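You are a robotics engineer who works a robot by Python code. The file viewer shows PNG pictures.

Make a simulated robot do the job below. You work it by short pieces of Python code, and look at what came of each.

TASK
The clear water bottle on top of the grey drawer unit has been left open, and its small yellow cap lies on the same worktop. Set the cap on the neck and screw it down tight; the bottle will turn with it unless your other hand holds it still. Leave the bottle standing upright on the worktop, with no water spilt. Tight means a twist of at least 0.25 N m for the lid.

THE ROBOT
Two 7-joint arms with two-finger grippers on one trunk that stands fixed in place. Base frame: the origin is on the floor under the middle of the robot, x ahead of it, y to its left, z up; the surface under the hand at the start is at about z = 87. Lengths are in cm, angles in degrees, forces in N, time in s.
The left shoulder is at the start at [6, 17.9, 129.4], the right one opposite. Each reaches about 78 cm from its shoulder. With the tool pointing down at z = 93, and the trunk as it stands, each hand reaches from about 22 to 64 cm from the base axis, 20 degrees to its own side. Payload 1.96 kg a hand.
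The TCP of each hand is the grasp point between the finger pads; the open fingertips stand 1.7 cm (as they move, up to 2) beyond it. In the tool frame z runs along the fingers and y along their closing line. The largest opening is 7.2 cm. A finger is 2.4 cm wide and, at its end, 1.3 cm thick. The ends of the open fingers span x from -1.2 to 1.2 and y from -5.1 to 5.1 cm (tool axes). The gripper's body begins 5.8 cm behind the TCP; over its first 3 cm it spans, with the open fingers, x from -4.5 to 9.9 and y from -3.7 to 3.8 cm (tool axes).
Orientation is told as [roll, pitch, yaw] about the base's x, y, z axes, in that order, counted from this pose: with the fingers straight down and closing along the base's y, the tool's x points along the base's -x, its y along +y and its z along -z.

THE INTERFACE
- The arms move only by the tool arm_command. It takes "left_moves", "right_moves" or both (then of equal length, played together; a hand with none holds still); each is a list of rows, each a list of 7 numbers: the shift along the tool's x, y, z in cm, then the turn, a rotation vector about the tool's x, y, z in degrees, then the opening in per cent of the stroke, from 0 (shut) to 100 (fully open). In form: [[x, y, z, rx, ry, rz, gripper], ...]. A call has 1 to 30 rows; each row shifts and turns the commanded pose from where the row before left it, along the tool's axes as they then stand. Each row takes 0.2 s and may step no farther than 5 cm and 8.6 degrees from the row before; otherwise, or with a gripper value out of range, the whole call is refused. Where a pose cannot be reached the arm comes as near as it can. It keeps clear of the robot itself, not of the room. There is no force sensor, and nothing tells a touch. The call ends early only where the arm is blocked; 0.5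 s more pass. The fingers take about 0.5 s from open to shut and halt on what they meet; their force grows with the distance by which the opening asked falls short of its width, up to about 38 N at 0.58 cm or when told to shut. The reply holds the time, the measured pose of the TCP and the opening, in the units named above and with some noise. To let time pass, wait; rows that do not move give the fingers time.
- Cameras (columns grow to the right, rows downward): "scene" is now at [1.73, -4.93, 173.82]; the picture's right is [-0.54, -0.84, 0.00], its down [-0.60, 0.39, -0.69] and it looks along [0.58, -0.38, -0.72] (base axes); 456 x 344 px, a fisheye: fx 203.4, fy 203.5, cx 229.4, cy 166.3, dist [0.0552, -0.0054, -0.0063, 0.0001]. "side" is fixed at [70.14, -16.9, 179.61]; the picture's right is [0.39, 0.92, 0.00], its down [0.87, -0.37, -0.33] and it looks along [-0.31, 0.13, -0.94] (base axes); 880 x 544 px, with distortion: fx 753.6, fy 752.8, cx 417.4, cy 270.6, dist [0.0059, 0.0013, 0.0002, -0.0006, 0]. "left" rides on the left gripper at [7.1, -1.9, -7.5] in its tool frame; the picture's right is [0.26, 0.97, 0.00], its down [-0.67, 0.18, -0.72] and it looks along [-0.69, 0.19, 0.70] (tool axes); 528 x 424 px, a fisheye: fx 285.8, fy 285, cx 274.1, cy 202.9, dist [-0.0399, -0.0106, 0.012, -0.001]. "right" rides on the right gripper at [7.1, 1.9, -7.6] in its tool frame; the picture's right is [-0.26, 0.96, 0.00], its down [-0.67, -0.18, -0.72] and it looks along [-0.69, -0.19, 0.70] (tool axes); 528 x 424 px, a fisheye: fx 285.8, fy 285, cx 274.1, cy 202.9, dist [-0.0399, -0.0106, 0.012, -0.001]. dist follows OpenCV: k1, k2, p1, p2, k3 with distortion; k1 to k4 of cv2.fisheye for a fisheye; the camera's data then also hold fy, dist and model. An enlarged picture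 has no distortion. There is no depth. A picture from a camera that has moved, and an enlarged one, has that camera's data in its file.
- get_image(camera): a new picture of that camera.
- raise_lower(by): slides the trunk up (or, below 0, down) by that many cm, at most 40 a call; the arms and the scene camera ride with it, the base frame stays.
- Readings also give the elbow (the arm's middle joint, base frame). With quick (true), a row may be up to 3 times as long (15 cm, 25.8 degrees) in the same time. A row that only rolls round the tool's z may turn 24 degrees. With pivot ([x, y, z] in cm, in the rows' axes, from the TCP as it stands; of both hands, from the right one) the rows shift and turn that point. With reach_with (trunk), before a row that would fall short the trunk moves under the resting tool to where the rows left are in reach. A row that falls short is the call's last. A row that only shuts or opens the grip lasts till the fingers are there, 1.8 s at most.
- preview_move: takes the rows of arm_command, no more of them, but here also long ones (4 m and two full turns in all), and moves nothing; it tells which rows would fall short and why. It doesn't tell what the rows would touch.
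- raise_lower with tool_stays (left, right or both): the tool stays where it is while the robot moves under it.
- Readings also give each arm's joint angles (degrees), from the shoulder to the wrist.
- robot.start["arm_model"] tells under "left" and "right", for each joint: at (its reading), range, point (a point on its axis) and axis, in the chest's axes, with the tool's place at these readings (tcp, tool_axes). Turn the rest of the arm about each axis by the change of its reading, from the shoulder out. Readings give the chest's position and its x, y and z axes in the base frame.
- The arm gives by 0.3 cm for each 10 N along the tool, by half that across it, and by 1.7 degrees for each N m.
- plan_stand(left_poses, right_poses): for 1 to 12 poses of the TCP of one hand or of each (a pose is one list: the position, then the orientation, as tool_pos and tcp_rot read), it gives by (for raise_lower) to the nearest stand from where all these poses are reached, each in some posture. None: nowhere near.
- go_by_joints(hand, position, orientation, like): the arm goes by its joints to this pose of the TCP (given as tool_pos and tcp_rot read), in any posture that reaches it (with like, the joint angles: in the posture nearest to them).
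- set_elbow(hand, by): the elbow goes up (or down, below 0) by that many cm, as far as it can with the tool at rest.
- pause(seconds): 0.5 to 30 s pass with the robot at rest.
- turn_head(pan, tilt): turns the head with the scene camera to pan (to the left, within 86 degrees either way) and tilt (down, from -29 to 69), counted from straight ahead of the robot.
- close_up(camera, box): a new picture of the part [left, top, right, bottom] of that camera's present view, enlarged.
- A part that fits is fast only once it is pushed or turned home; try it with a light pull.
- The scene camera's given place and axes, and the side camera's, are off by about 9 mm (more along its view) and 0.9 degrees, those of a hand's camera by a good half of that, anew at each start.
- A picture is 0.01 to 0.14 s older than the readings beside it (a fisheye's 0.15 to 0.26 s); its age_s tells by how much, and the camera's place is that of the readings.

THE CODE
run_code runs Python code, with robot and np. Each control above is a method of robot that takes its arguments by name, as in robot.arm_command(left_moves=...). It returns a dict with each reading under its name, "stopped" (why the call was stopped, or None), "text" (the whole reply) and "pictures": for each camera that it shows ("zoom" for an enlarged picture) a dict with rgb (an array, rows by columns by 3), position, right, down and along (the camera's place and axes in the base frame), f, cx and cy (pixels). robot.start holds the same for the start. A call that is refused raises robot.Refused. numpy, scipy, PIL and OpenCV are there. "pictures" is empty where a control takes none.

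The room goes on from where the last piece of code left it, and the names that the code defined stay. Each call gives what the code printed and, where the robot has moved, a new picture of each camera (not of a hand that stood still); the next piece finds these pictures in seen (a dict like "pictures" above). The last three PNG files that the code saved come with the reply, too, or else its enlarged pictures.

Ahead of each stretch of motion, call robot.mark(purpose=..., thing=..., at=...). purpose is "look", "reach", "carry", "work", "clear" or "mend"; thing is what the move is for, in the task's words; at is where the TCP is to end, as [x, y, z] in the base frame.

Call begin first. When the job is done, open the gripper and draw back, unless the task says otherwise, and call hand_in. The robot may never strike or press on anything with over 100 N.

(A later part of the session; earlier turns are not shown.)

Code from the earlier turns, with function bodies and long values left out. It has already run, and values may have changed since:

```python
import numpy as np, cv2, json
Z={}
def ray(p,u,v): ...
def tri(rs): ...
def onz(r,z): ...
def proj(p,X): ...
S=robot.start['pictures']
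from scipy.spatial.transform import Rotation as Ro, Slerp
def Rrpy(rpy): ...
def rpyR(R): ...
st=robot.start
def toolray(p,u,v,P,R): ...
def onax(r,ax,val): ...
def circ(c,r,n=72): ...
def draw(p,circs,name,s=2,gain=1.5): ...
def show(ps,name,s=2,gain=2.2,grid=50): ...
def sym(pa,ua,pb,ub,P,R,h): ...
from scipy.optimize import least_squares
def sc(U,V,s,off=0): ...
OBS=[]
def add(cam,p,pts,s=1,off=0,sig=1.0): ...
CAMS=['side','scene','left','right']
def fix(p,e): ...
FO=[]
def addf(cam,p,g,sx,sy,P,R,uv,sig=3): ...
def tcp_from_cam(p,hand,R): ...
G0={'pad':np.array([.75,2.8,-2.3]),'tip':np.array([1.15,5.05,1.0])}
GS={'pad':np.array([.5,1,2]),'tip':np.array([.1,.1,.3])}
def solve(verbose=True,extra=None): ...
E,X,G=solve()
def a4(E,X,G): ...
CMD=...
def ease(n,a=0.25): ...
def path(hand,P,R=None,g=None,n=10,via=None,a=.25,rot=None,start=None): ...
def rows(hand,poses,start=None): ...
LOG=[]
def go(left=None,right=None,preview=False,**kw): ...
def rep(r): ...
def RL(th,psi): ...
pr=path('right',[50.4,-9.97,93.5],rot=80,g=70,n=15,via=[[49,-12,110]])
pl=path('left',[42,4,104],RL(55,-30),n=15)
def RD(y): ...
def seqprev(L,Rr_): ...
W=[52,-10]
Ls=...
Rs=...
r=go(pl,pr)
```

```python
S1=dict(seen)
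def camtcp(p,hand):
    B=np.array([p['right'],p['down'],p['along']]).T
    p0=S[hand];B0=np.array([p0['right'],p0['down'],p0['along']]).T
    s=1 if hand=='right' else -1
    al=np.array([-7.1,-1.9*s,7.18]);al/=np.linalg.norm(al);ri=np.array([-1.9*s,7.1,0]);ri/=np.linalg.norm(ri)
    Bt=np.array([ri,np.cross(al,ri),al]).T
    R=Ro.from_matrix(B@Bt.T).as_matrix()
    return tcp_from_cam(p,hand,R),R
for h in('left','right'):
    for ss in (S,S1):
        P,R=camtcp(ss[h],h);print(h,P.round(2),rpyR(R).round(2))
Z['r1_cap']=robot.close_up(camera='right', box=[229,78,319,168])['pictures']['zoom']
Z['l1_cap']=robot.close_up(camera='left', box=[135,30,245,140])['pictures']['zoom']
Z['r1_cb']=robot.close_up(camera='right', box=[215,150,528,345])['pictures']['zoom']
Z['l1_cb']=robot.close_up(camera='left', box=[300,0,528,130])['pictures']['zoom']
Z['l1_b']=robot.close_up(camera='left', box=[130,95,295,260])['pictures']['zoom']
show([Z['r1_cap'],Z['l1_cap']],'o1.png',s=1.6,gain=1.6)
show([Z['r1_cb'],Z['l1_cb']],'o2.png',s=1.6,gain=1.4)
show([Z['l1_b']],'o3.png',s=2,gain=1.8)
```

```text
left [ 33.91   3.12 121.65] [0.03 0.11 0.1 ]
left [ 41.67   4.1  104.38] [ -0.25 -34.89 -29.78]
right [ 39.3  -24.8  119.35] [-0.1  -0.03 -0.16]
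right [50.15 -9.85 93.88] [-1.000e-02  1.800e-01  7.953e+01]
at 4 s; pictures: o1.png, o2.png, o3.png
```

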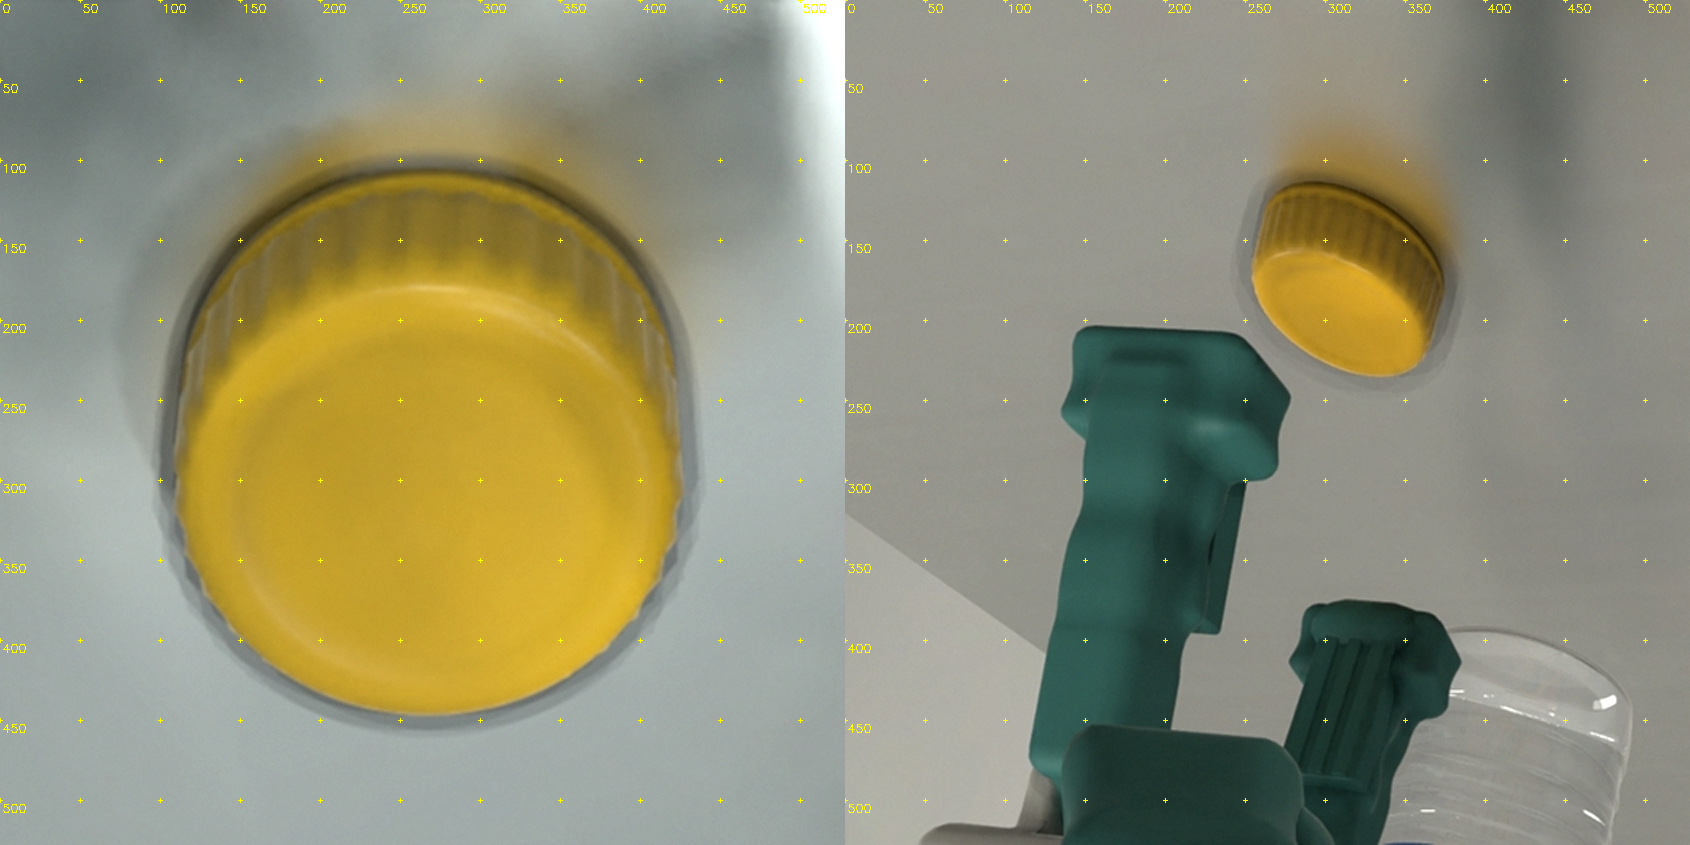

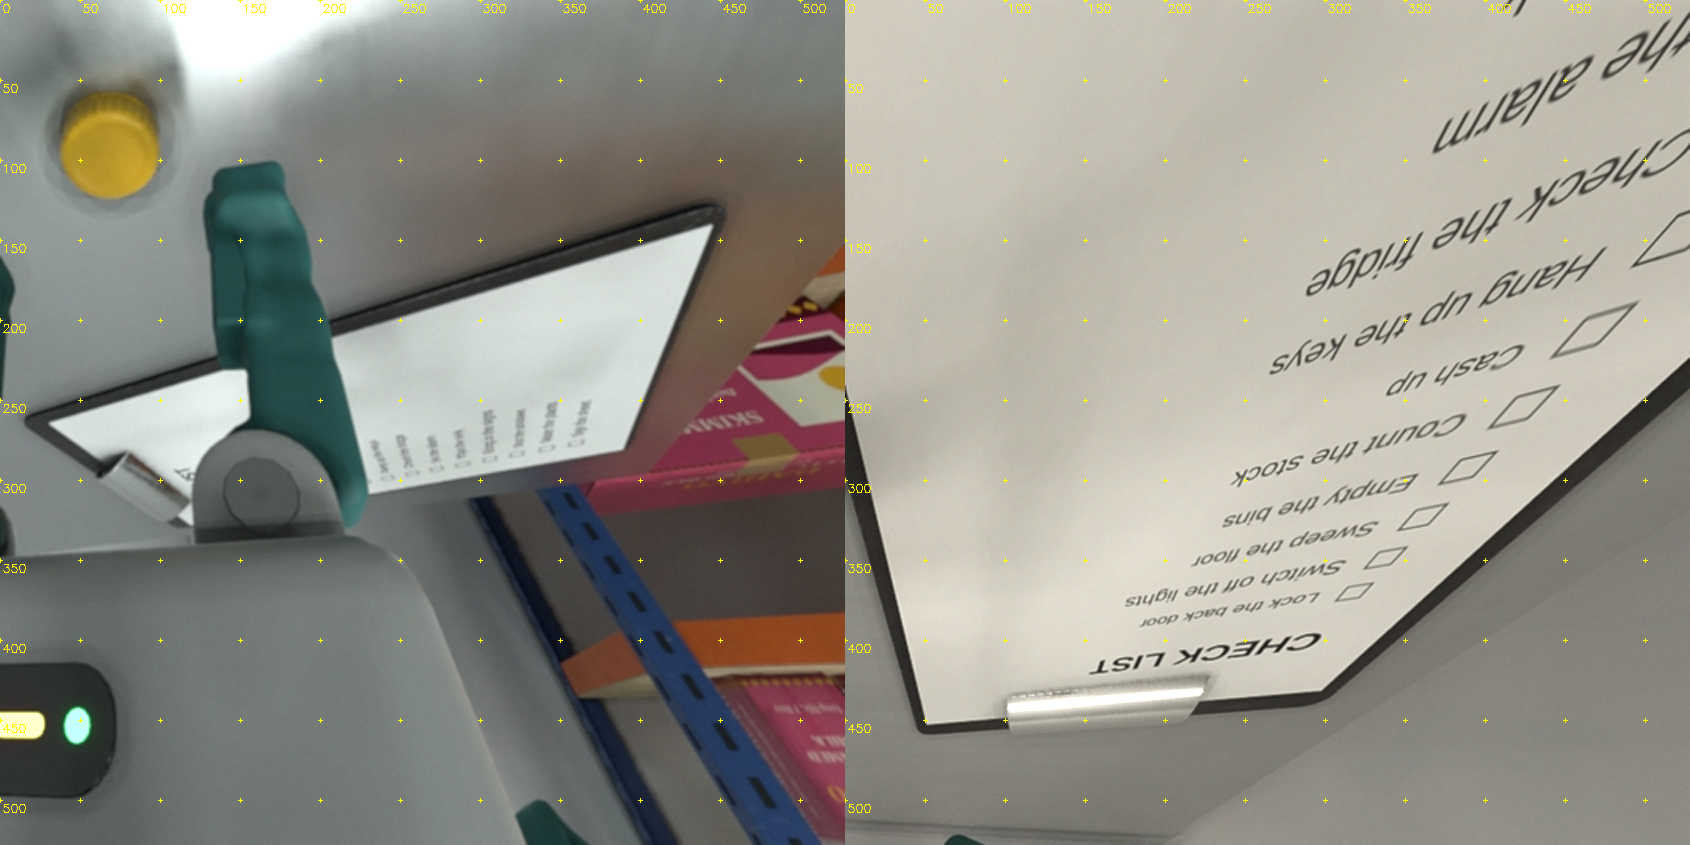

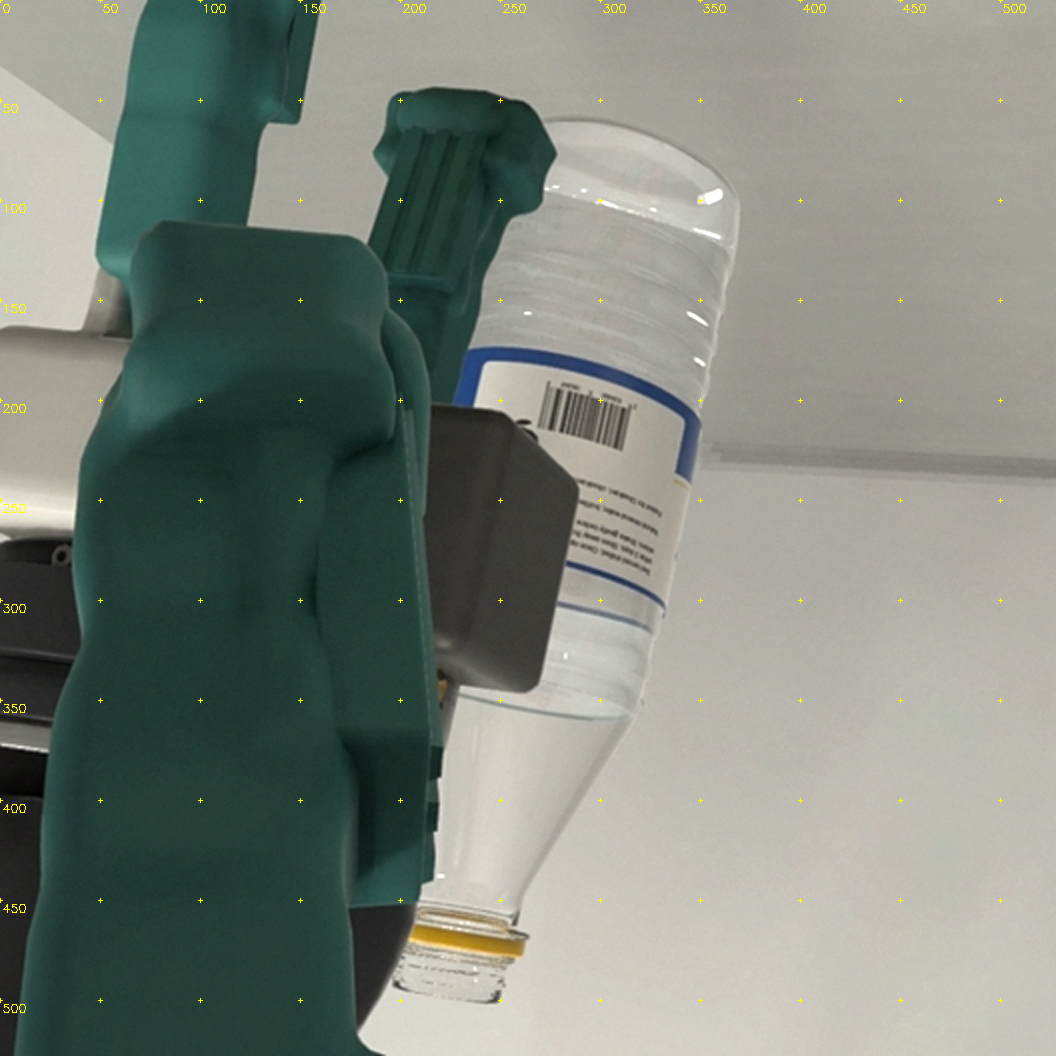

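```python
def mount(hand):
    s=1 if hand=='right' else -1
    al=np.array([-7.1,-1.9*s,7.18]);al/=np.linalg.norm(al);ri=np.array([-1.9*s,7.1,0]);ri/=np.linalg.norm(ri)
    return np.array([7.1,1.9*s,-7.55]),np.array([ri,np.cross(al,ri),al]).T
HP={} # (shot,hand)->(P,R)
def shot(k,rd,pics,hands=('left','right')):
    for h in hands:
        P1=np.array(rd[h+'_tool_pos']);R1=Rrpy(rd[h+'_tcp_rot']);m,Bt=mount(h);p=pics[h]
        R2=Ro.from_matrix(np.array([p['right'],p['down'],p['along']]).T@Bt.T).as_matrix();P2=p['position']-R2@m
        HP[k,h]=((P1+P2)/2,Ro.from_matrix([R1,R2]).mean().as_matrix())
shot(0,st,S);shot(1,r,S1)
for k in HP: print(k,HP[k][0].round(2),rpyR(HP[k][1]).round(2))
O2=[(0,c,p,n,uv,sg) for c,p,n,uv,sg in OBS if n!='cap' or c=='scene']
def add2(k,cam,p,pts,s=1,off=0,sig=1.):
    for n,uv in pts.items(): O2.append((k,cam,p,n,np.array(sc(*uv,s,off)),sig))
add2(1,'right',Z['r1_cb'],dict(A=(713,224),B=(623,449),D=(48,423),c14=(576,444),c13=(546,448.5)),1.6,sig=.7)
add2(1,'left',Z['l1_cb'],dict(C=(1322,691),D=(927,724),c1=(1354.5,592)),1.6,845,sig=.8)
add2(0,'side',Z['side_c'],dict(cap=(448,257)),sig=2)
SIL=[]
def addsil(k,cam,p,pts,s=1,off=0,sig=1.5):
    for uv in pts: SIL.append((k,cam,p,np.array(sc(*uv,s,off)),sig))
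addsil(1,'right',Z['r1_cap'],[(425,171),(300,205),(550,207),(215,290),(640,295),(425,715),(265,662),(590,660),(176,470),(682,485)],1.6,sig=2)
addsil(1,'left',Z['l1_cap'],[(1315,182),(1380,203),(1430,250),(1280,190),(1380,376),(1320,359),(1270,316),(1253,272),(1420,360),(1444,290),(1262,225)],1.6,845)
addsil(0,'left',Z['left_c'],[(275,209),(325,224),(358,260),(365,290),(305,358),(260,345),(225,310),(217,275),(340,342),(237,225)])
addsil(0,'right',Z['right_c'],[(250,208),(200,226),(165,270),(158,300),(225,366),(270,350),(305,310),(315,275),(190,354),(295,232)])
addsil(0,'side',Z['side_c'],[(449,181),(365,270),(535,270),(452,360),(390,204),(510,204)],sig=2)
FO2=[(c,p,g,sx,sy,uv,sg) for c,p,g,sx,sy,P,R,uv,sg in FO]
def handcam(p,hand,P,R,e):
    m,Bt=mount(hand);q=dict(p);B=R@Bt
    q['position']=P+R@m+B@e[:3];q['right'],q['down'],q['along']=(B@Ro.from_rotvec(np.radians(e[3:])).as_matrix()).T
    return q
def capdist(o,d,c,rad,h,rho=.22):
    zz=np.r_[0,h-rho+rho*np.sin(np.linspace(0,np.pi/2,10))];rr=np.r_[rad,rad-rho+rho*np.cos(np.linspace(0,np.pi/2,10))]
    z2=np.r_[np.linspace(0,h-rho,12),zz[1:]];r2=np.interp(z2,zz,rr)
    t=(c[2]-h+z2-o[2])/d[2];return (np.hypot(o[0]+t*d[0]-c[0],o[1]+t*d[1]-c[1])-r2).min()
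def solve2(useA4=True,extra=None):
    names=sorted({o[3] for o in O2});gn=sorted(G0);hk=sorted(HP)
    init={}
    for c in CAMS: init['E',c]=np.array(E[c])
    for n in names: init['X',n]=np.array(X[n]) if n in X else tri([ray(o[2],*o[4]) for o in O2 if o[3]==n])[0]
    for g in gn: init['G',g]=G0[g]
    for k in hk: init['H',k]=np.zeros(6)
    init['cap',0]=np.array([1.57,1.3])
    keys=list(init);ix=np.cumsum([0]+[len(init[k]) for k in keys])
    un=lambda x:{k:x[ix[i]:ix[i+1]] for i,k in enumerate(keys)}
    def hp(V,k): return HP[k][0]+V['H',k][:3],Ro.from_rotvec(np.radians(V['H',k][3:])).as_matrix()@HP[k][1]
    def cam(V,k,c,p): return fix(p,V['E',c]) if c in('side','scene') else handcam(p,c,*hp(V,(k,c)),V['E',c])
    def res(x):
        V=un(x);r=[];ca={}
        def C(k,c,p):
            if id(p) not in ca: ca[id(p)]=cam(V,k,c,p)
            return ca[id(p)]
        for k,c,p,n,uv,sg in O2: r+=list((proj(C(k,c,p),V['X',n])-uv)/sg)
        for k,c,p,uv,sg in SIL:
            o,d=ray(C(k,c,p),*uv);dist=np.linalg.norm(o-V['X','cap']);r.append(capdist(o,d,V['X','cap'],*V['cap',0])/(sg*dist/p['f']*1.3))
        for c,p,g,sx,sy,uv,sg in FO2: r+=list((proj(handcam(p,c,np.zeros(3),np.eye(3),V['E',c]),V['G',g]*[sx,sy,1])-uv)/sg)
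        for c in CAMS: r+=list(V['E',c]/((1 if c in('side','scene') else .55)*np.array([.5,.5,.9,.6,.6,.6])))
        for g in gn: r+=list((V['G',g]-G0[g])/GS[g])
        for k in hk: r+=list(V['H',k]/[.07,.07,.07,.12,.12,.12])
        zs=np.array([V['X',n][2] for n in names if n in('A','B','C','D','c1','c14','c13','c8')]);r+=list((zs-zs.mean())/.03)
        if useA4: r+=a4(0,{n:V['X',n] for n in 'ABCD'},0)
        if extra: r+=list(extra(V))
        return np.array(r)
    s=least_squares(res,np.concatenate([init[k] for k in keys]),loss='soft_l1',f_scale=2,max_nfev=25)
    V=un(s.x);sd=un(np.sqrt(np.diag(np.linalg.inv(s.jac.T@s.jac))))
    print('cost',round(s.cost,1),len(s.fun),len(s.x))
    for k in keys:
        if k[0]!='X' or k[1] not in('B','C','c1','c13','c14','c8'): print(k,V[k].round(2),sd[k].round(2))
    print('worst',[(O2[i//2][:2],O2[i//2][3],round(float(s.fun[i]),1)) for i in np.argsort(-abs(s.fun[:2*len(O2)]))[:4]])
    print('sil',s.fun[2*len(O2):2*len(O2)+len(SIL)].round(1))
    print('AB,AD',np.linalg.norm(V['X','A']-V['X','B']),np.linalg.norm(V['X','A']-V['X','D']),'table',V['X','cap'][2]-V['cap',0][1])
    return V,hp,cam
V,hp,cam=solve2(False)
V,hp,cam=solve2(True)
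P1,R1=hp(V,(1,'right'));q=cam(V,1,'left',Z['l1_cap'])
for uv,y in [((1320,601),-2.7),((1365,600),-2.7),((1412,604),-2.7),((1090,326),3.9),((1235,332),3.9),((1290,397),2.7)]:
    print(uv,onax(toolray(q,*sc(*uv,1.6,845),P1,R1),1,y).round(2))
```

```text
(0, 'left') [ 33.97   3.1  121.64] [0.02 0.11 0.1 ]
(0, 'right') [ 39.28 -24.84 119.27] [-0.05  0.03 -0.13]
(1, 'left') [ 41.71   4.19 104.24] [ -0.18 -34.9  -29.89]
(1, 'right') [50.09 -9.91 93.85] [-5.000e-02  1.900e-01  7.972e+01]
cost 25.1 217 86
('E', 'side') [-0.17 -0.15  0.61  0.29  0.44 -0.02] [0.25 0.34 0.28 0.2  0.16 0.16]
('E', 'scene') [ 0.34 -0.18 -0.81  0.99  0.12 -1.03] [0.31 0.4  0.33 0.25 0.2  0.17]
('E', 'left') [ 0.13  0.07 -0.28 -0.   -0.13 -0.6 ] [0.03 0.12 0.12 0.15 0.16 0.14]
('E', 'right') [ 0.18 -0.31 -0.02  0.13  0.13 -0.59] [0.03 0.12 0.12 0.13 0.14 0.13]
('X', 'A') [31.48  1.91 87.76] [0.09 0.08 0.16]
('X', 'D') [60.86  5.07 87.76] [0.1  0.1  0.16]
('X', 'cap') [49.94 -9.9  88.53] [0.07 0.07 0.15]
('X', 'mouth') [ 63.99 -14.27 108.29] [0.11 0.09 0.16]
('G', 'pad') [ 0.75  2.85 -2.19] [0.02 0.03 0.15]
('G', 'tip') [1.25 5.37 1.11] [0.08 0.08 0.18]
('H', (0, 'left')) [-0.01 -0.01  0.04 -0.03  0.01  0.03] [0.06 0.06 0.06 0.1  0.11 0.1 ]
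('H', (0, 'right')) [-0.02  0.1  -0.02  0.03  0.05  0.05] [0.06 0.08 0.06 0.1  0.11 0.09]
('H', (1, 'left')) [ 0.02 -0.01 -0.03 -0.03 -0.   -0.02] [0.06 0.06 0.06 0.1  0.11 0.1 ]
('H', (1, 'right')) [ 0.02 -0.05  0.    0.03 -0.02 -0.03] [0.06 0.07 0.06 0.11 0.11 0.09]
('cap', 0) [1.53 1.25] [0.01 0.05]
worst [((0, 'left'), 'D', -1.2), ((0, 'right'), 'C', -1.0), ((1, 'right'), 'D', 1.0), ((0, 'side'), 'cap', 1.0)]
sil [ 0.6  0.4 -0.5 -0.  -0.5  0.4  0.3  0.1 -0.7  0.4  0.1 -0.3 -0.5  0.3
  0.3  0.1 -0.5 -0.2 -0.3  0.3  0.3 -0.1 -0.1  0.4  0.3  0.4 -0.2 -0.1
 -0.7 -0.2  0.9 -0.2 -0.2 -0.2  0.3  0.2 -0.1 -0.5 -0.2 -0.5 -0.3 -0.8
  0.1  0.4  1.2 -0.2 -0. ]
AB,AD 20.88670141296919 29.550464710473253 table 87.27611344033957
cost 26.4 221 86
('E', 'side') [-0.18 -0.2   0.27  0.26  0.46  0.01] [0.25 0.34 0.2  0.2  0.16 0.16]
('E', 'scene') [ 0.47 -0.22 -1.1   0.99  0.1  -0.99] [0.3  0.4  0.29 0.25 0.2  0.16]
('E', 'left') [ 0.12  0.06 -0.34  0.01 -0.08 -0.55] [0.03 0.12 0.11 0.15 0.16 0.13]
('E', 'right') [ 0.18 -0.32 -0.07  0.15  0.09 -0.58] [0.03 0.12 0.11 0.13 0.14 0.13]
('X', 'A') [31.43  1.97 87.67] [0.08 0.07 0.15]
('X', 'D') [60.95  5.14 87.66] [0.09 0.09 0.15]
('X', 'cap') [49.95 -9.89 88.44] [0.07 0.07 0.15]
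('X', 'mouth') [ 64.06 -14.29 108.27] [0.1  0.09 0.16]
('G', 'pad') [ 0.75  2.87 -2.19] [0.02 0.03 0.15]
('G', 'tip') [1.26 5.39 1.11] [0.08 0.08 0.18]
('H', (0, 'left')) [-0.02 -0.    0.08 -0.02  0.01  0.03] [0.06 0.06 0.06 0.1  0.11 0.1 ]
('H', (0, 'right')) [-0.02  0.06  0.01  0.05  0.05  0.06] [0.06 0.07 0.06 0.1  0.11 0.09]
('H', (1, 'left')) [ 0.02  0.   -0.05 -0.02  0.   -0.02] [0.06 0.06 0.06 0.1  0.11 0.1 ]
('H', (1, 'right')) [ 0.03 -0.05 -0.04  0.03 -0.03 -0.04] [0.06 0.07 0.06 0.11 0.11 0.09]
('cap', 0) [1.54 1.25] [0.01 0.05]
worst [((0, 'left'), 'D', -1.0), ((0, 'side'), 'cap', 0.9), ((0, 'right'), 'C', -0.8), ((0, 'scene'), 'cap', -0.8)]
sil [ 0.7  0.4 -0.4  0.  -0.4  0.5  0.4  0.2 -0.7  0.5  0.  -0.4 -0.6  0.3
  0.2  0.1 -0.5 -0.2 -0.4  0.2  0.3 -0.1 -0.1  0.4  0.3  0.3 -0.3 -0.2
 -0.8 -0.2  0.8 -0.1 -0.2 -0.3  0.1  0.1 -0.1 -0.5 -0.2 -0.7 -0.3 -0.9
  0.2  0.4  1.3 -0.2 -0.2]
AB,AD 20.99007191707229 29.68870240738183 table 87.18605597533087
(1320, 601) [ 0.86 -2.7   1.59]
(1365, 600) [-0.04 -2.7   1.68]
(1412, 604) [-1.   -2.7   1.68]
(1090, 326) [1.39 3.9  1.84]
(1235, 332) [-0.95  3.9   1.86]
(1290, 397) [-1.23  2.7   1.76]
at 4 s; pictures: none, as the robot has not moved
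```

```python
for k in('r1_cap','r1_cb','l1_cap','l1_cb'): print(k,Z[k]['position'],Z[k]['along'],Z[k]['age_s'])
print(S1['right']['position'],S1['left']['position'])
rp=robot.pause(seconds=0.5);rep(rp)
for h in('left','right'):
    g=robot.get_image(camera=h)['pictures'][h];P,R=camtcp(g,h);print(h,P.round(2),rpyR(R).round(2))
AM=st['arm_model']
def fk(rd,h):
    m=AM[h];dq=np.radians(np.array(rd[h+'_joint angles'])-m['at']);P=np.array(m['tcp']);R=np.array(m['tool_axes']).T
    for i in range(6,-1,-1):
        Q=Ro.from_rotvec(np.array(m['axis'][i])/np.linalg.norm(m['axis'][i])*dq[i]).as_matrix();c=np.array(m['point'][i]);P=c+Q@(P-c);R=Q@R
    C=np.array(rd['chest axes']).T
    return np.array(rd['chest position'])+C@P,C@R
for rd in(st,r,rp):
    for h in('left','right'): P,R=fk(rd,h);print(h,P.round(2),rpyR(R).round(2))
```

```text
r1_cap [ 46.99 -16.46 101.5 ] [ 0.3071  0.6438 -0.7009] 0.212
r1_cb [ 46.99 -16.46 101.5 ] [ 0.3071  0.6438 -0.7009] 0.212
l1_cap [ 31.96   7.51 106.48] [ 0.9295 -0.3225 -0.1786] 0.215
l1_cb [ 31.96   7.51 106.48] [ 0.9295 -0.3225 -0.1786] 0.215
[ 46.99 -16.46 101.5 ] [ 31.96   7.51 106.48]
t 4.9 stopped None chest [0.31, -0.09, 129.45]
left [ 41.73   4.29 104.12] [-0.2, -34.9, -30.0] w 7.19 | err [-0.27  0.29  0.12] [-0.09  0.17 -0.11] | j [-12.4, 34.2, 4.8, 134.7, -14.1, -23.6, 0.2]
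right [50.04 -9.98 93.76] [-0.1, 0.2, 79.9] w 5.04 | err [-0.36 -0.01  0.26] [-0.17 -0.07 -0.05] | j [0.0, 65.5, 13.4, 85.3, -23.9, 32.0, -53.6]
left [ 41.68   4.1  104.36] [ -0.27 -34.87 -29.77]
right [50.16 -9.85 93.87] [1.000e-02 1.800e-01 7.953e+01]
left [ 33.93   3.27 121.77] [ 0.   -0.    0.03]
right [ 39.26 -24.83 119.36] [-0.04  0.01 -0.04]
left [ 41.6    4.2  104.41] [ -0.11 -34.97 -30.07]
right [ 50.04 -10.    93.91] [-7.000e-02  2.300e-01  7.983e+01]
left [ 41.71   4.24 104.44] [ -0.09 -35.07 -29.98]
right [ 50.04 -10.    93.9 ] [-7.000e-02  2.300e-01  7.983e+01]
at 5 s; pictures: scene, side
```

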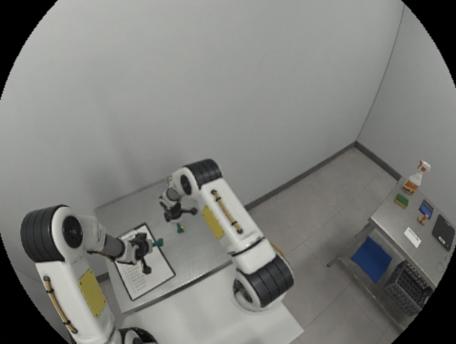

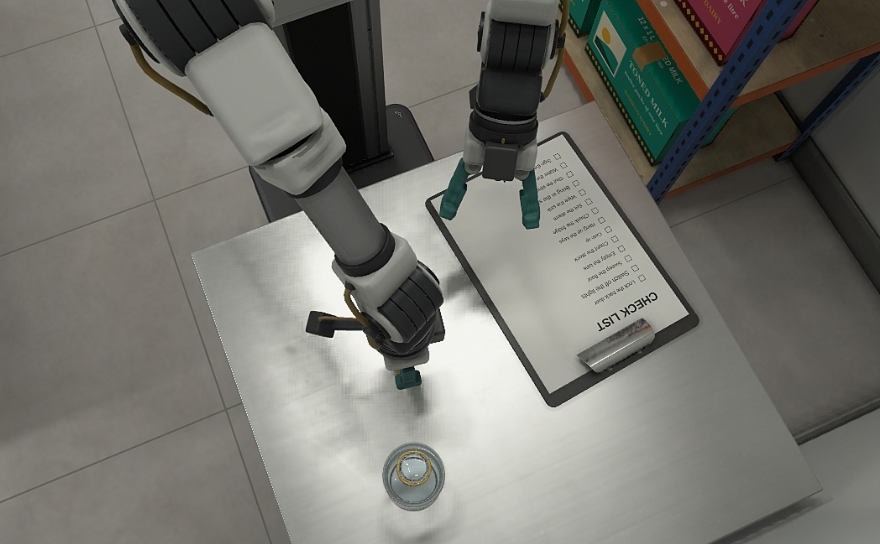

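```python
Z['r1_f1']=robot.close_up(camera='right', box=[125,160,245,280])['pictures']['zoom']
Z['r1_f2']=robot.close_up(camera='right', box=[300,125,430,265])['pictures']['zoom']
show([Z['r1_f1'],Z['r1_f2']],'o1.png',s=1.5,gain=2.2)
Z['l1_f']=robot.close_up(camera='left', box=[140,55,215,135])['pictures']['zoom']
Z['c1_f']=robot.close_up(camera='scene', box=[158,192,203,240])['pictures']['zoom']
show([Z['l1_f']],'o2.png',s=2,gain=2.2)
show([Z['c1_f']],'o3.png',s=2,gain=1.8)
```

```text
at 5 s; pictures: o1.png, o2.png, o3.png
```

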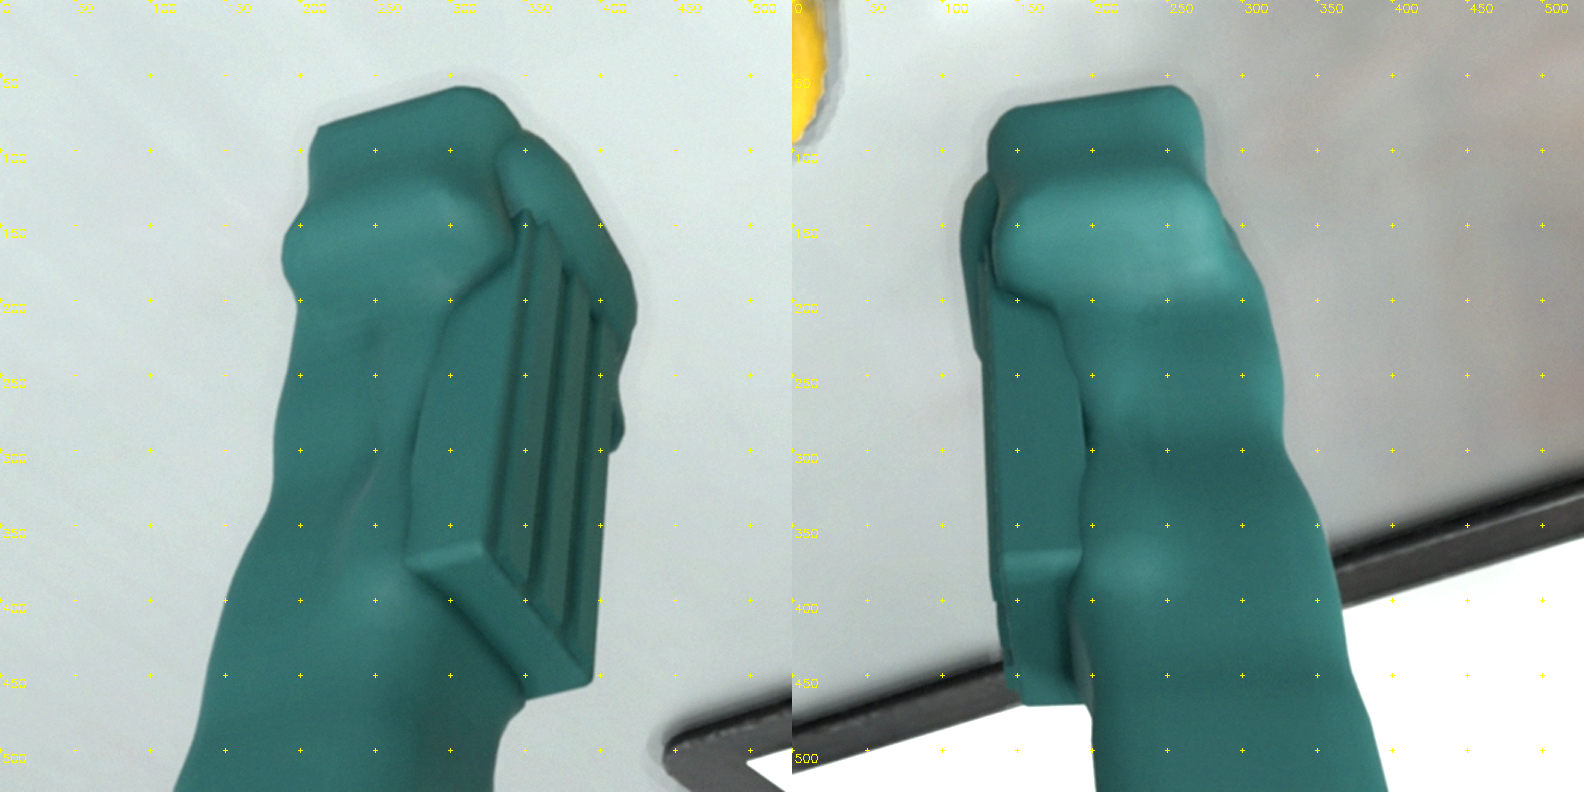

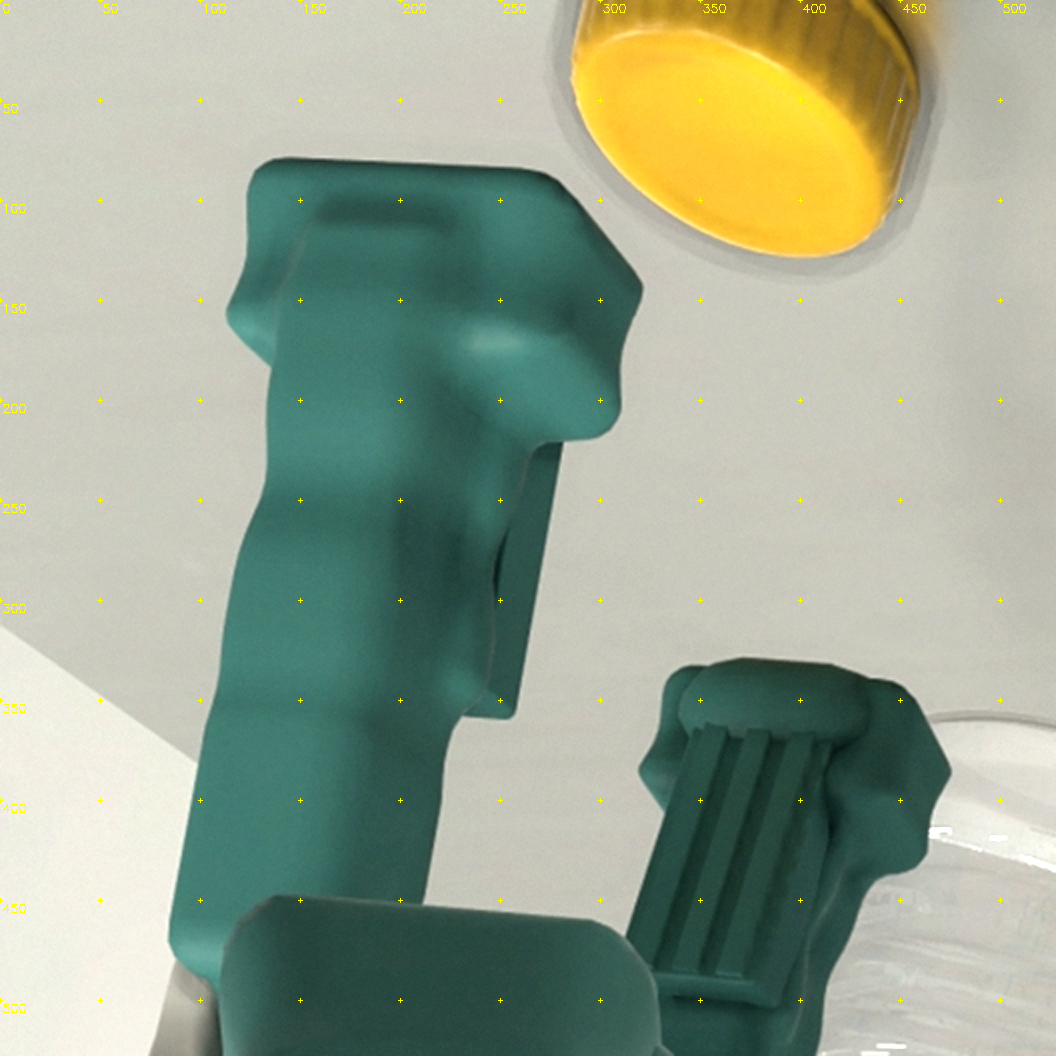

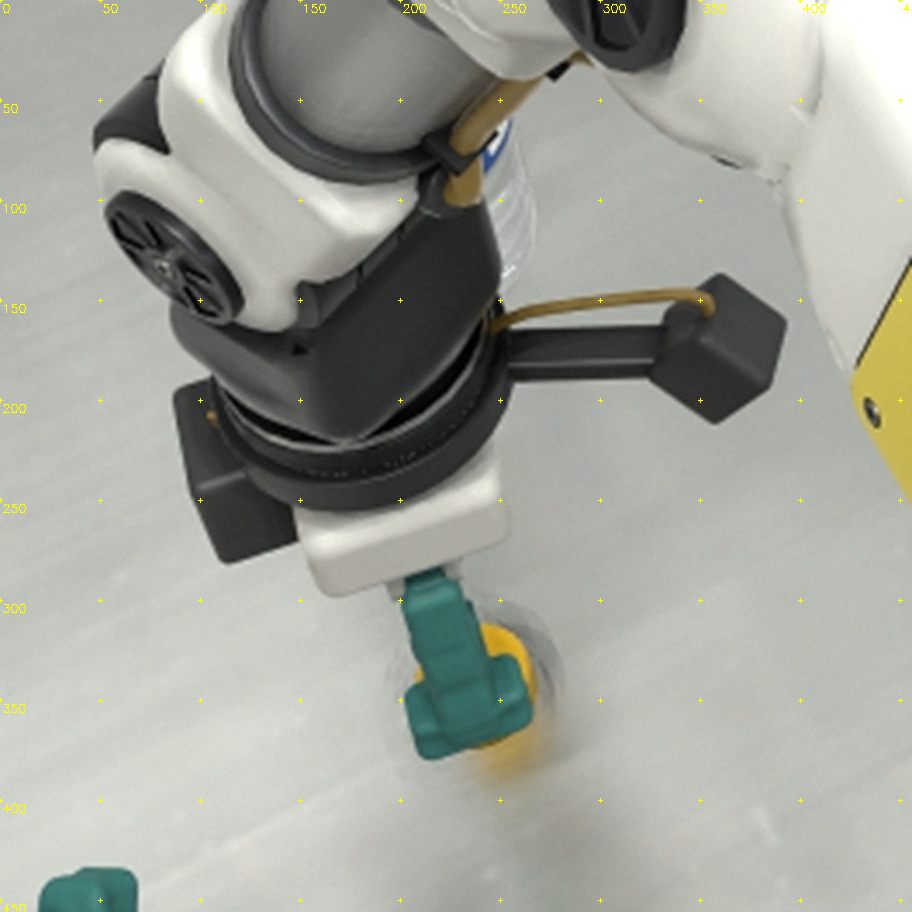

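```python
G0['pad1']=np.array([.75,2.2,-2.1]);GS['pad1']=np.array([.5,1,2])
FO2+=[('right',Z['r1_f1'],'pad1',1,-1,np.array(sc(484,548,1.5)),3),('right',Z['r1_f1'],'pad1',-1,-1,np.array(sc(594,684,1.5)),3),('right',Z['r1_f2'],'pad1',1,1,np.array(sc(1005,560,1.5,792)),4),('right',Z['r1_f2'],'pad1',-1,1,np.array(sc(1020,703,1.5,792)),4)]
def ex1(V):
    P,R=hp(V,(1,'right'));q=cam(V,1,'left',Z['l1_f']);g=V['G','pad1']
    return list((proj(q,P+R@(g*[-1,1,1]))-sc(513,716,2))/2.5)+list((proj(q,P+R@(g*[-1,-1,1]))-sc(779,1004,2))/2.5)+[(g[0]-V['G','pad'][0])/.01]
import inspect
HS=np.array([.18,.18,.18,.25,.25,.25])
def solve2(useA4=True,extra=None,V0=None):
    names=sorted({o[3] for o in O2});gn=sorted(G0);hk=sorted(HP)
    init={}
    for c in CAMS: init['E',c]=np.array(E[c])
    for n in names: init['X',n]=np.array(X[n]) if n in X else tri([ray(o[2],*o[4]) for o in O2 if o[3]==n])[0]
    for g in gn: init['G',g]=G0[g]
    for k in hk: init['H',k]=np.zeros(6)
    init['cap',0]=np.array([1.57,1.3])
    if V0: init.update({k:v for k,v in V0.items() if k in init})
    keys=list(init);ix=np.cumsum([0]+[len(init[k]) for k in keys])
    un=lambda x:{k:x[ix[i]:ix[i+1]] for i,k in enumerate(keys)}
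    def res(x):
        V=un(x);r=[];ca={}
        def C(k,c,p):
            if id(p) not in ca: ca[id(p)]=cam(V,k,c,p)
            return ca[id(p)]
        for k,c,p,n,uv,sg in O2: r+=list((proj(C(k,c,p),V['X',n])-uv)/sg)
        for k,c,p,uv,sg in SIL:
            o,d=ray(C(k,c,p),*uv);dist=np.linalg.norm(o-V['X','cap']);r.append(capdist(o,d,V['X','cap'],*V['cap',0])/(sg*dist/p['f']*1.3))
        for c,p,g,sx,sy,uv,sg in FO2: r+=list((proj(handcam(p,c,np.zeros(3),np.eye(3),V['E',c]),V['G',g]*[sx,sy,1])-uv)/sg)
        for c in CAMS: r+=list(V['E',c]/((1 if c in('side','scene') else .55)*np.array([.5,.5,.9,.6,.6,.6])))
        for g in gn: r+=list((V['G',g]-G0[g])/GS[g])
        for k in hk: r+=list(V['H',k]/HS)
        zs=np.array([V['X',n][2] for n in names if n in('A','B','C','D','c1','c14','c13','c8')]);r+=list((zs-zs.mean())/.03)
        if useA4: r+=a4(0,{n:V['X',n] for n in 'ABCD'},0)
        if extra: r+=list(extra(V))
        return np.array(r)
    s=least_squares(res,np.concatenate([init[k] for k in keys]),loss='soft_l1',f_scale=2,max_nfev=15)
    V=un(s.x);sd=un(np.sqrt(np.diag(np.linalg.inv(s.jac.T@s.jac))))
    print('cost',round(s.cost,1),len(s.fun),len(s.x))
    for k in keys:
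        if k[0]!='X' or k[1] not in('B','C','c1','c13','c14','c8'): print(k,V[k].round(2),sd[k].round(2))
    print('worst',[(O2[i//2][:2],O2[i//2][3],round(float(s.fun[i]),1)) for i in np.argsort(-abs(s.fun[:2*len(O2)]))[:4]])
    print('table',V['X','cap'][2]-V['cap',0][1],'extra',np.round(extra(V),1) if extra else '')
    return V
V=solve2(True,ex1,V)
P1,R1=hp(V,(1,'right'));print('TCP',P1,'cap in tool',R1.T@(V['X','cap']-P1),'cap - tcp',V['X','cap']-P1)
q=cam(V,1,'left',Z['l1_f'])
for uv,y in [((745,658),-2.6),((830,664),-2.6),((290,157),3.9),((530,170),3.9),((643,288),2.7)]:
    print(uv,onax(toolray(q,*sc(*uv,2),P1,R1),1,y).round(2))
```

```text
cost 34.8 237 89
('E', 'side') [-0.27 -0.2   0.29  0.31  0.48  0.13] [0.27 0.34 0.23 0.21 0.17 0.19]
('E', 'scene') [ 0.41 -0.18 -1.26  0.98  0.23 -0.93] [0.31 0.4  0.33 0.25 0.22 0.18]
('E', 'left') [ 0.13  0.01 -0.48  0.03 -0.12 -0.48] [0.04 0.13 0.15 0.2  0.21 0.16]
('E', 'right') [ 0.2  -0.4  -0.23  0.09 -0.02 -0.48] [0.04 0.14 0.14 0.18 0.19 0.15]
('X', 'A') [31.33  1.98 87.66] [0.13 0.12 0.21]
('X', 'D') [60.86  5.07 87.66] [0.13 0.13 0.21]
('X', 'cap') [49.84 -9.94 88.44] [0.12 0.11 0.2 ]
('X', 'mouth') [ 63.95 -14.36 108.28] [0.13 0.13 0.21]
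('G', 'pad') [ 0.77  2.92 -2.14] [0.02 0.03 0.18]
('G', 'pad1') [ 0.78  2.42 -2.1 ] [0.02 0.03 0.18]
('G', 'tip') [1.3  5.48 1.2 ] [0.08 0.09 0.2 ]
('H', (0, 'left')) [ 0.03  0.04  0.07 -0.05  0.02 -0.  ] [0.13 0.12 0.11 0.18 0.2  0.17]
('H', (0, 'right')) [-0.02  0.04  0.01 -0.01  0.12  0.08] [0.14 0.12 0.13 0.17 0.2  0.17]
('H', (1, 'left')) [ 0.09 -0.08 -0.02 -0.08  0.04 -0.06] [0.13 0.13 0.11 0.19 0.21 0.2 ]
('H', (1, 'right')) [-0.02  0.06 -0.11  0.02 -0.06  0.01] [0.11 0.11 0.11 0.19 0.17 0.17]
('cap', 0) [1.54 1.25] [0.01 0.05]
worst [((0, 'left'), 'D', -1.1), ((0, 'side'), 'cap', 0.9), ((0, 'side'), 'A', 0.9), ((0, 'scene'), 'cap', -0.8)]
table 87.19201280491576 extra [ 1.1  1.4 -2.6 -2.3  0.1]
TCP [50.06445241 -9.85180945 93.74150818] cap in tool [0.10891811 0.21698248 5.29868051] cap - tcp [-0.22582255 -0.08435683 -5.29875909]
(745, 658) [ 0.41 -2.6   1.69]
(830, 664) [-0.54 -2.6   1.69]
(290, 157) [1.46 3.9  1.95]
(530, 170) [-0.7   3.9   1.93]
(643, 288) [-1.1   2.7   1.84]
at 5 s; pictures: none, as the robot has not moved
```

```python
GS['tip']=np.array([.3,.5,1])
def ex1(V):
    P,R=hp(V,(1,'right'));q=cam(V,1,'left',Z['l1_f']);g=V['G','pad1']
    return list((proj(q,P+R@(g*[-1,1,1]))-sc(513,716,2))/3)+list((proj(q,P+R@(g*[-1,-1,1]))-sc(757,987,2))/4)+[(g[0]-V['G','pad'][0])/.01]
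V=solve2(True,ex1,V)
P1,R1=hp(V,(1,'right'));dc=V['X','cap']-P1;print('TCP',P1,'cap in tool',R1.T@dc,'cap - tcp',dc)
q=cam(V,1,'left',Z['l1_f'])
for uv,y in [((745,658),-2.6),((830,664),-2.6),((290,157),3.9),((530,170),3.9),((643,288),2.7)]:
    print(uv,onax(toolray(q,*sc(*uv,2),P1,R1),1,y).round(2))
dz=dc[2]-1.25+2.0+0.25;print('dz',dz)
if abs(dz+4.3)<0.25 and np.hypot(*dc[:2])<0.5:
    tgt=CMD['right'][0]+[dc[0],dc[1],dz]
    r=go(right=path('right',tgt,g=62,n=7,a=.4))
```

```text
cost 21.3 237 89
('E', 'side') [-0.22 -0.21  0.31  0.28  0.44  0.09] [0.27 0.35 0.25 0.2  0.17 0.19]
('E', 'scene') [ 0.42 -0.18 -1.19  0.99  0.21 -0.99] [0.31 0.4  0.34 0.25 0.22 0.18]
('E', 'left') [ 0.13 -0.02 -0.4   0.06 -0.14 -0.54] [0.04 0.15 0.16 0.2  0.21 0.16]
('E', 'right') [ 0.19 -0.42 -0.13  0.09  0.05 -0.54] [0.04 0.16 0.16 0.18 0.19 0.15]
('X', 'A') [31.36  1.95 87.57] [0.13 0.12 0.23]
('X', 'D') [60.89  5.08 87.57] [0.13 0.13 0.23]
('X', 'cap') [49.87 -9.96 88.38] [0.12 0.11 0.22]
('X', 'mouth') [ 63.99 -14.35 108.23] [0.13 0.13 0.23]
('G', 'pad') [ 0.77  2.91 -2.1 ] [0.01 0.03 0.21]
('G', 'pad1') [ 0.77  2.39 -2.05] [0.02 0.02 0.21]
('G', 'tip') [1.24 5.52 1.32] [0.1  0.1  0.25]
('H', (0, 'left')) [ 0.02  0.03  0.08 -0.04  0.01  0.01] [0.13 0.12 0.11 0.18 0.2  0.17]
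('H', (0, 'right')) [-0.01  0.03  0.01 -0.02  0.12  0.06] [0.14 0.12 0.13 0.18 0.2  0.16]
('H', (1, 'left')) [ 0.06 -0.01 -0.02 -0.13  0.07 -0.06] [0.13 0.13 0.11 0.19 0.21 0.19]
('H', (1, 'right')) [-0.    0.   -0.13  0.05 -0.07 -0.02] [0.11 0.11 0.11 0.19 0.18 0.17]
('cap', 0) [1.54 1.25] [0.01 0.05]
worst [((0, 'left'), 'D', -1.2), ((0, 'side'), 'A', 1.1), ((0, 'side'), 'cap', 0.9), ((0, 'scene'), 'cap', -0.8)]
table 87.12930253955595 extra [-0.1  0.8  0.1  0.   0.1]
TCP [50.08362962 -9.90425226 93.72399354] cap in tool [0.07657388 0.20856913 5.34142639] cap - tcp [-0.21048572 -0.05144516 -5.34165233]
(745, 658) [ 0.35 -2.6   1.71]
(830, 664) [-0.61 -2.6   1.71]
(290, 157) [1.4  3.9  1.96]
(530, 170) [-0.76  3.9   1.94]
(643, 288) [-1.16  2.7   1.87]
dz -4.341652332891087
t 6.6 stopped None chest [0.31, -0.09, 129.45]
left [ 41.73   4.3  104.12] [-0.1, -34.9, -30.0] w 7.19 | err [-0.27  0.3   0.12] [-0.02  0.13 -0.06] | j [-12.4, 34.2, 4.8, 134.8, -14.1, -23.6, 0.2]
right [ 49.94 -10.14  89.32] [0.1, 0.1, 80.1] w 4.56 | err [-0.25 -0.12  0.16] [-0.03  0.11  0.15] | j [-0.7, 73.3, 12.4, 79.7, -24.6, 29.8, -54.0]
at 7 s; pictures: scene, right, side
```

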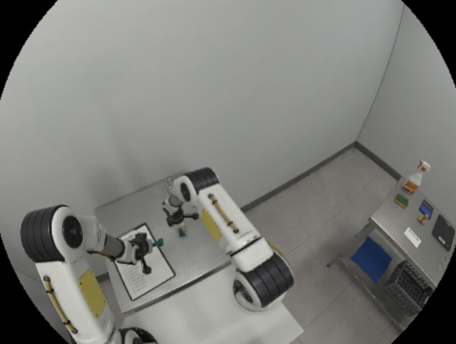

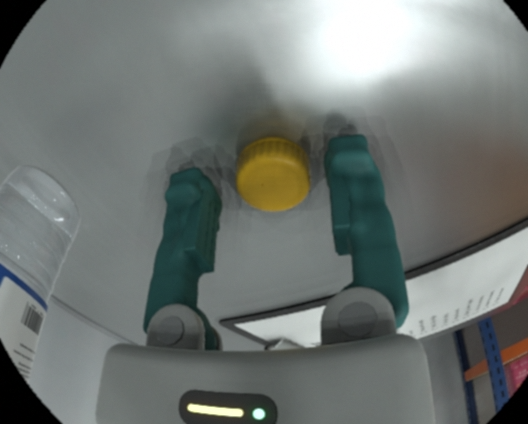

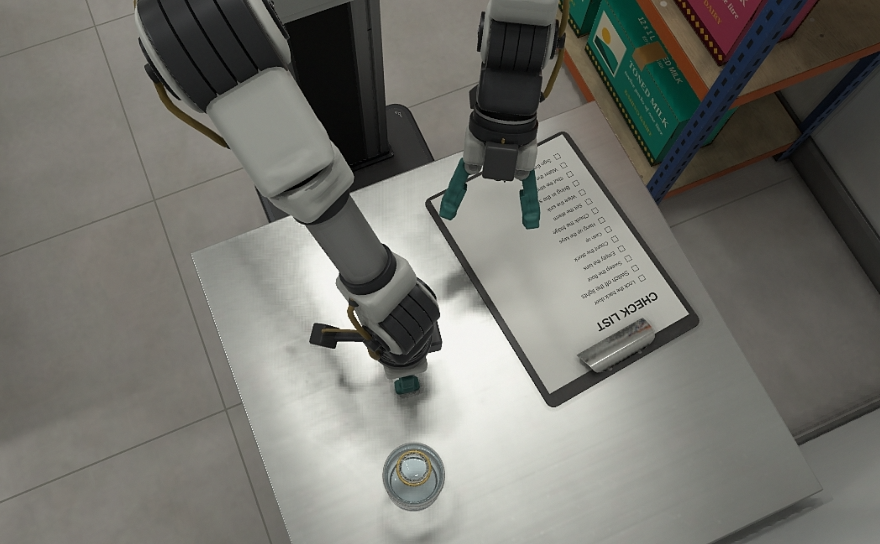

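```python
S2=dict(seen);r2=r
Z['r2_cap']=robot.close_up(camera='right', box=[214,114,334,234])['pictures']['zoom']
Z['l2_cap']=robot.close_up(camera='left', box=[150,15,235,100])['pictures']['zoom']
show([Z['r2_cap'],Z['l2_cap']],'o1.png',s=1.6,gain=1.6)
def toolcam(p,h='right'): return handcam(p,h,np.zeros(3),np.eye(3),V['E',h])
def capmask(p,thr=.33):
    a=cv2.GaussianBlur(p['rgb'].astype(np.float32),(0,0),1.);m=((a[...,0]-a[...,2])/(a.sum(2)+1)>thr).astype(np.uint8)
    m=cv2.morphologyEx(m,cv2.MORPH_OPEN,np.ones((5,5),np.uint8));c=max(cv2.findContours(m,cv2.RETR_EXTERNAL,cv2.CHAIN_APPROX_NONE)[0],key=cv2.contourArea)
    return c[:,0,:]
c=capmask(Z['r2_cap']);print(c.min(0),c.max(0))
```

```text
[109  80] [412 426]
at 7 s; pictures: o1.png
```

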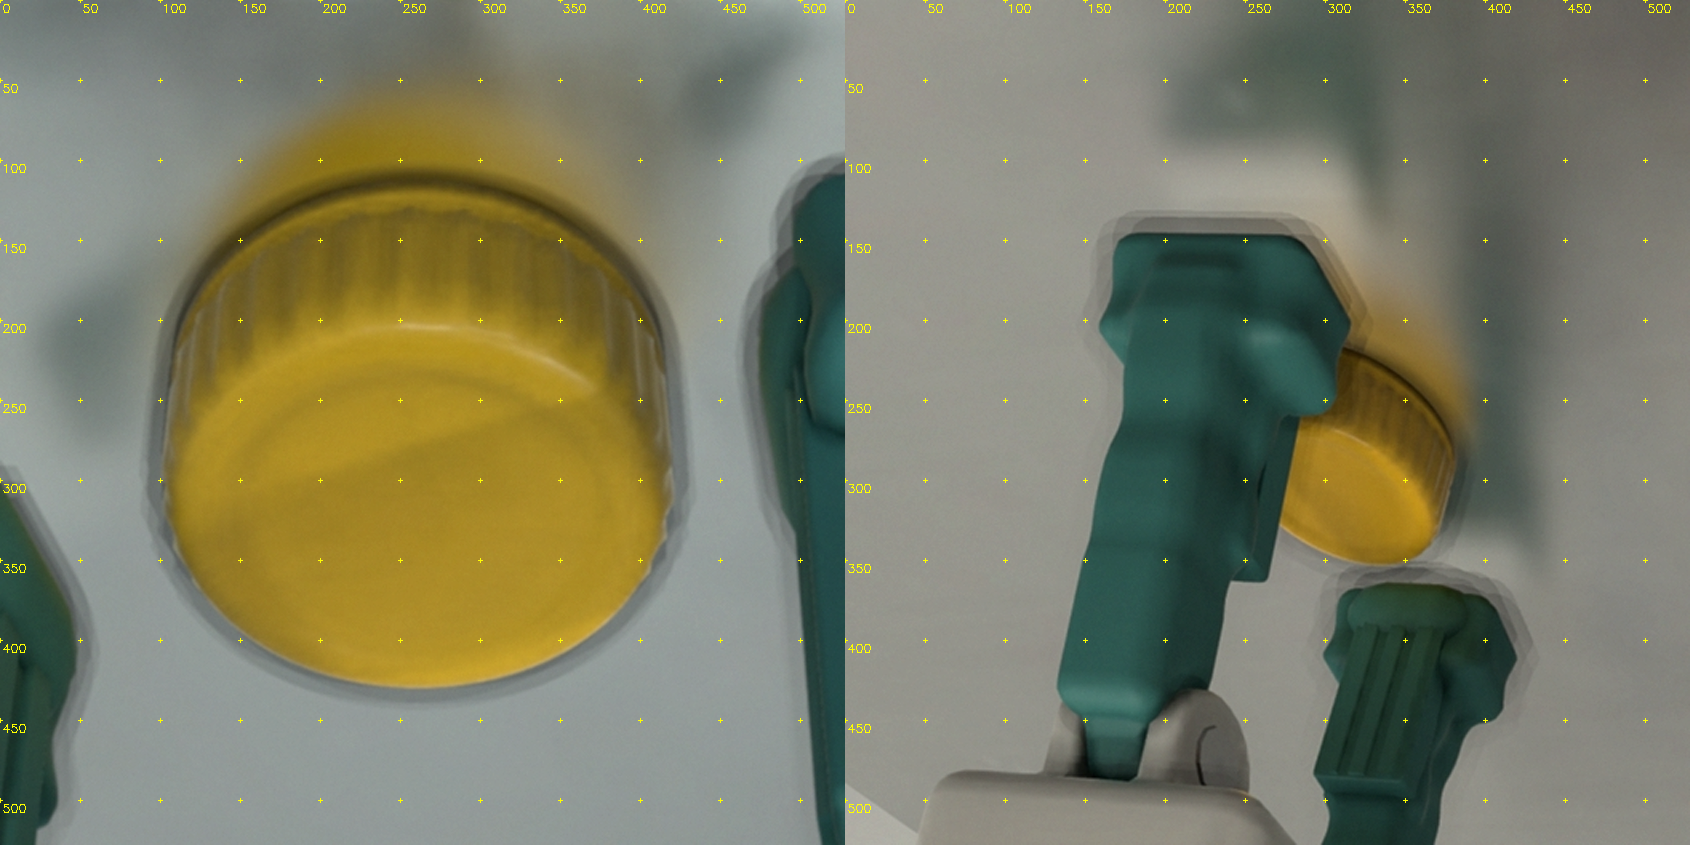

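```python
q=toolcam(Z['r2_cap'])
pts=[(415,187),(300,213),(530,212),(215,275),(620,280),(420,687),(270,645),(580,635),(167,480),(672,480)]
F=np.diag([1,-1,-1.])
def fitcap(q,pts,s=1.6,off=0,rad=1.54,h=1.25):
    rs=[ray(q,*sc(*uv,s,off)) for uv in pts]
    f=lambda c:[capdist(F@o,F@d,F@c,rad,h) for o,d in rs]
    z=least_squares(f,[0,0,1.]);return z.x,z.fun.round(3)
print(fitcap(q,pts))
q=cam(V,1,'left',Z['l2_cap'])
P2=P1+np.array(r2['right_tool_pos'])-np.array(rp['right_tool_pos']);R2=Rrpy(r2['right_tcp_rot']);print(P2)
for y in (3.5,3.8):
    a=onax(toolray(q,*sc(1215,233,1.6,845),P2,R2),1,y);b=onax(toolray(q,*sc(1240,143,1.6,845),P2,R2),1,y);print(y,a.round(2),b.round(2),'gap',(b[2]-a[2])/2,'table z tool',(a[2]+b[2])/2)
print(onax(toolray(q,*sc(1410,583,1.6,845),P2,R2),1,-2.3))
print('model table in tool',P2[2]-87.13)
```

```text
(array([-0.0488146 ,  0.15017385,  1.1356953 ]), array([ 0.012,  0.   , -0.005,  0.011, -0.01 ,  0.033, -0.011, -0.024,
       -0.021,  0.008]))
[ 49.98362962 -10.06425226  89.28399354]
3.5 [0.26 3.5  2.05] [0.26 3.5  3.52] gap 0.7320613473049082 table z tool 2.78576952505024
3.8 [0.01 3.8  1.73] [0.01 3.8  3.17] gap 0.7195958466052019 table z tool 2.4471306972585865
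[-0.17688977 -2.3         1.46085046]
model table in tool 2.1539935382221387
at 7 s; pictures: none, as the robot has not moved
```

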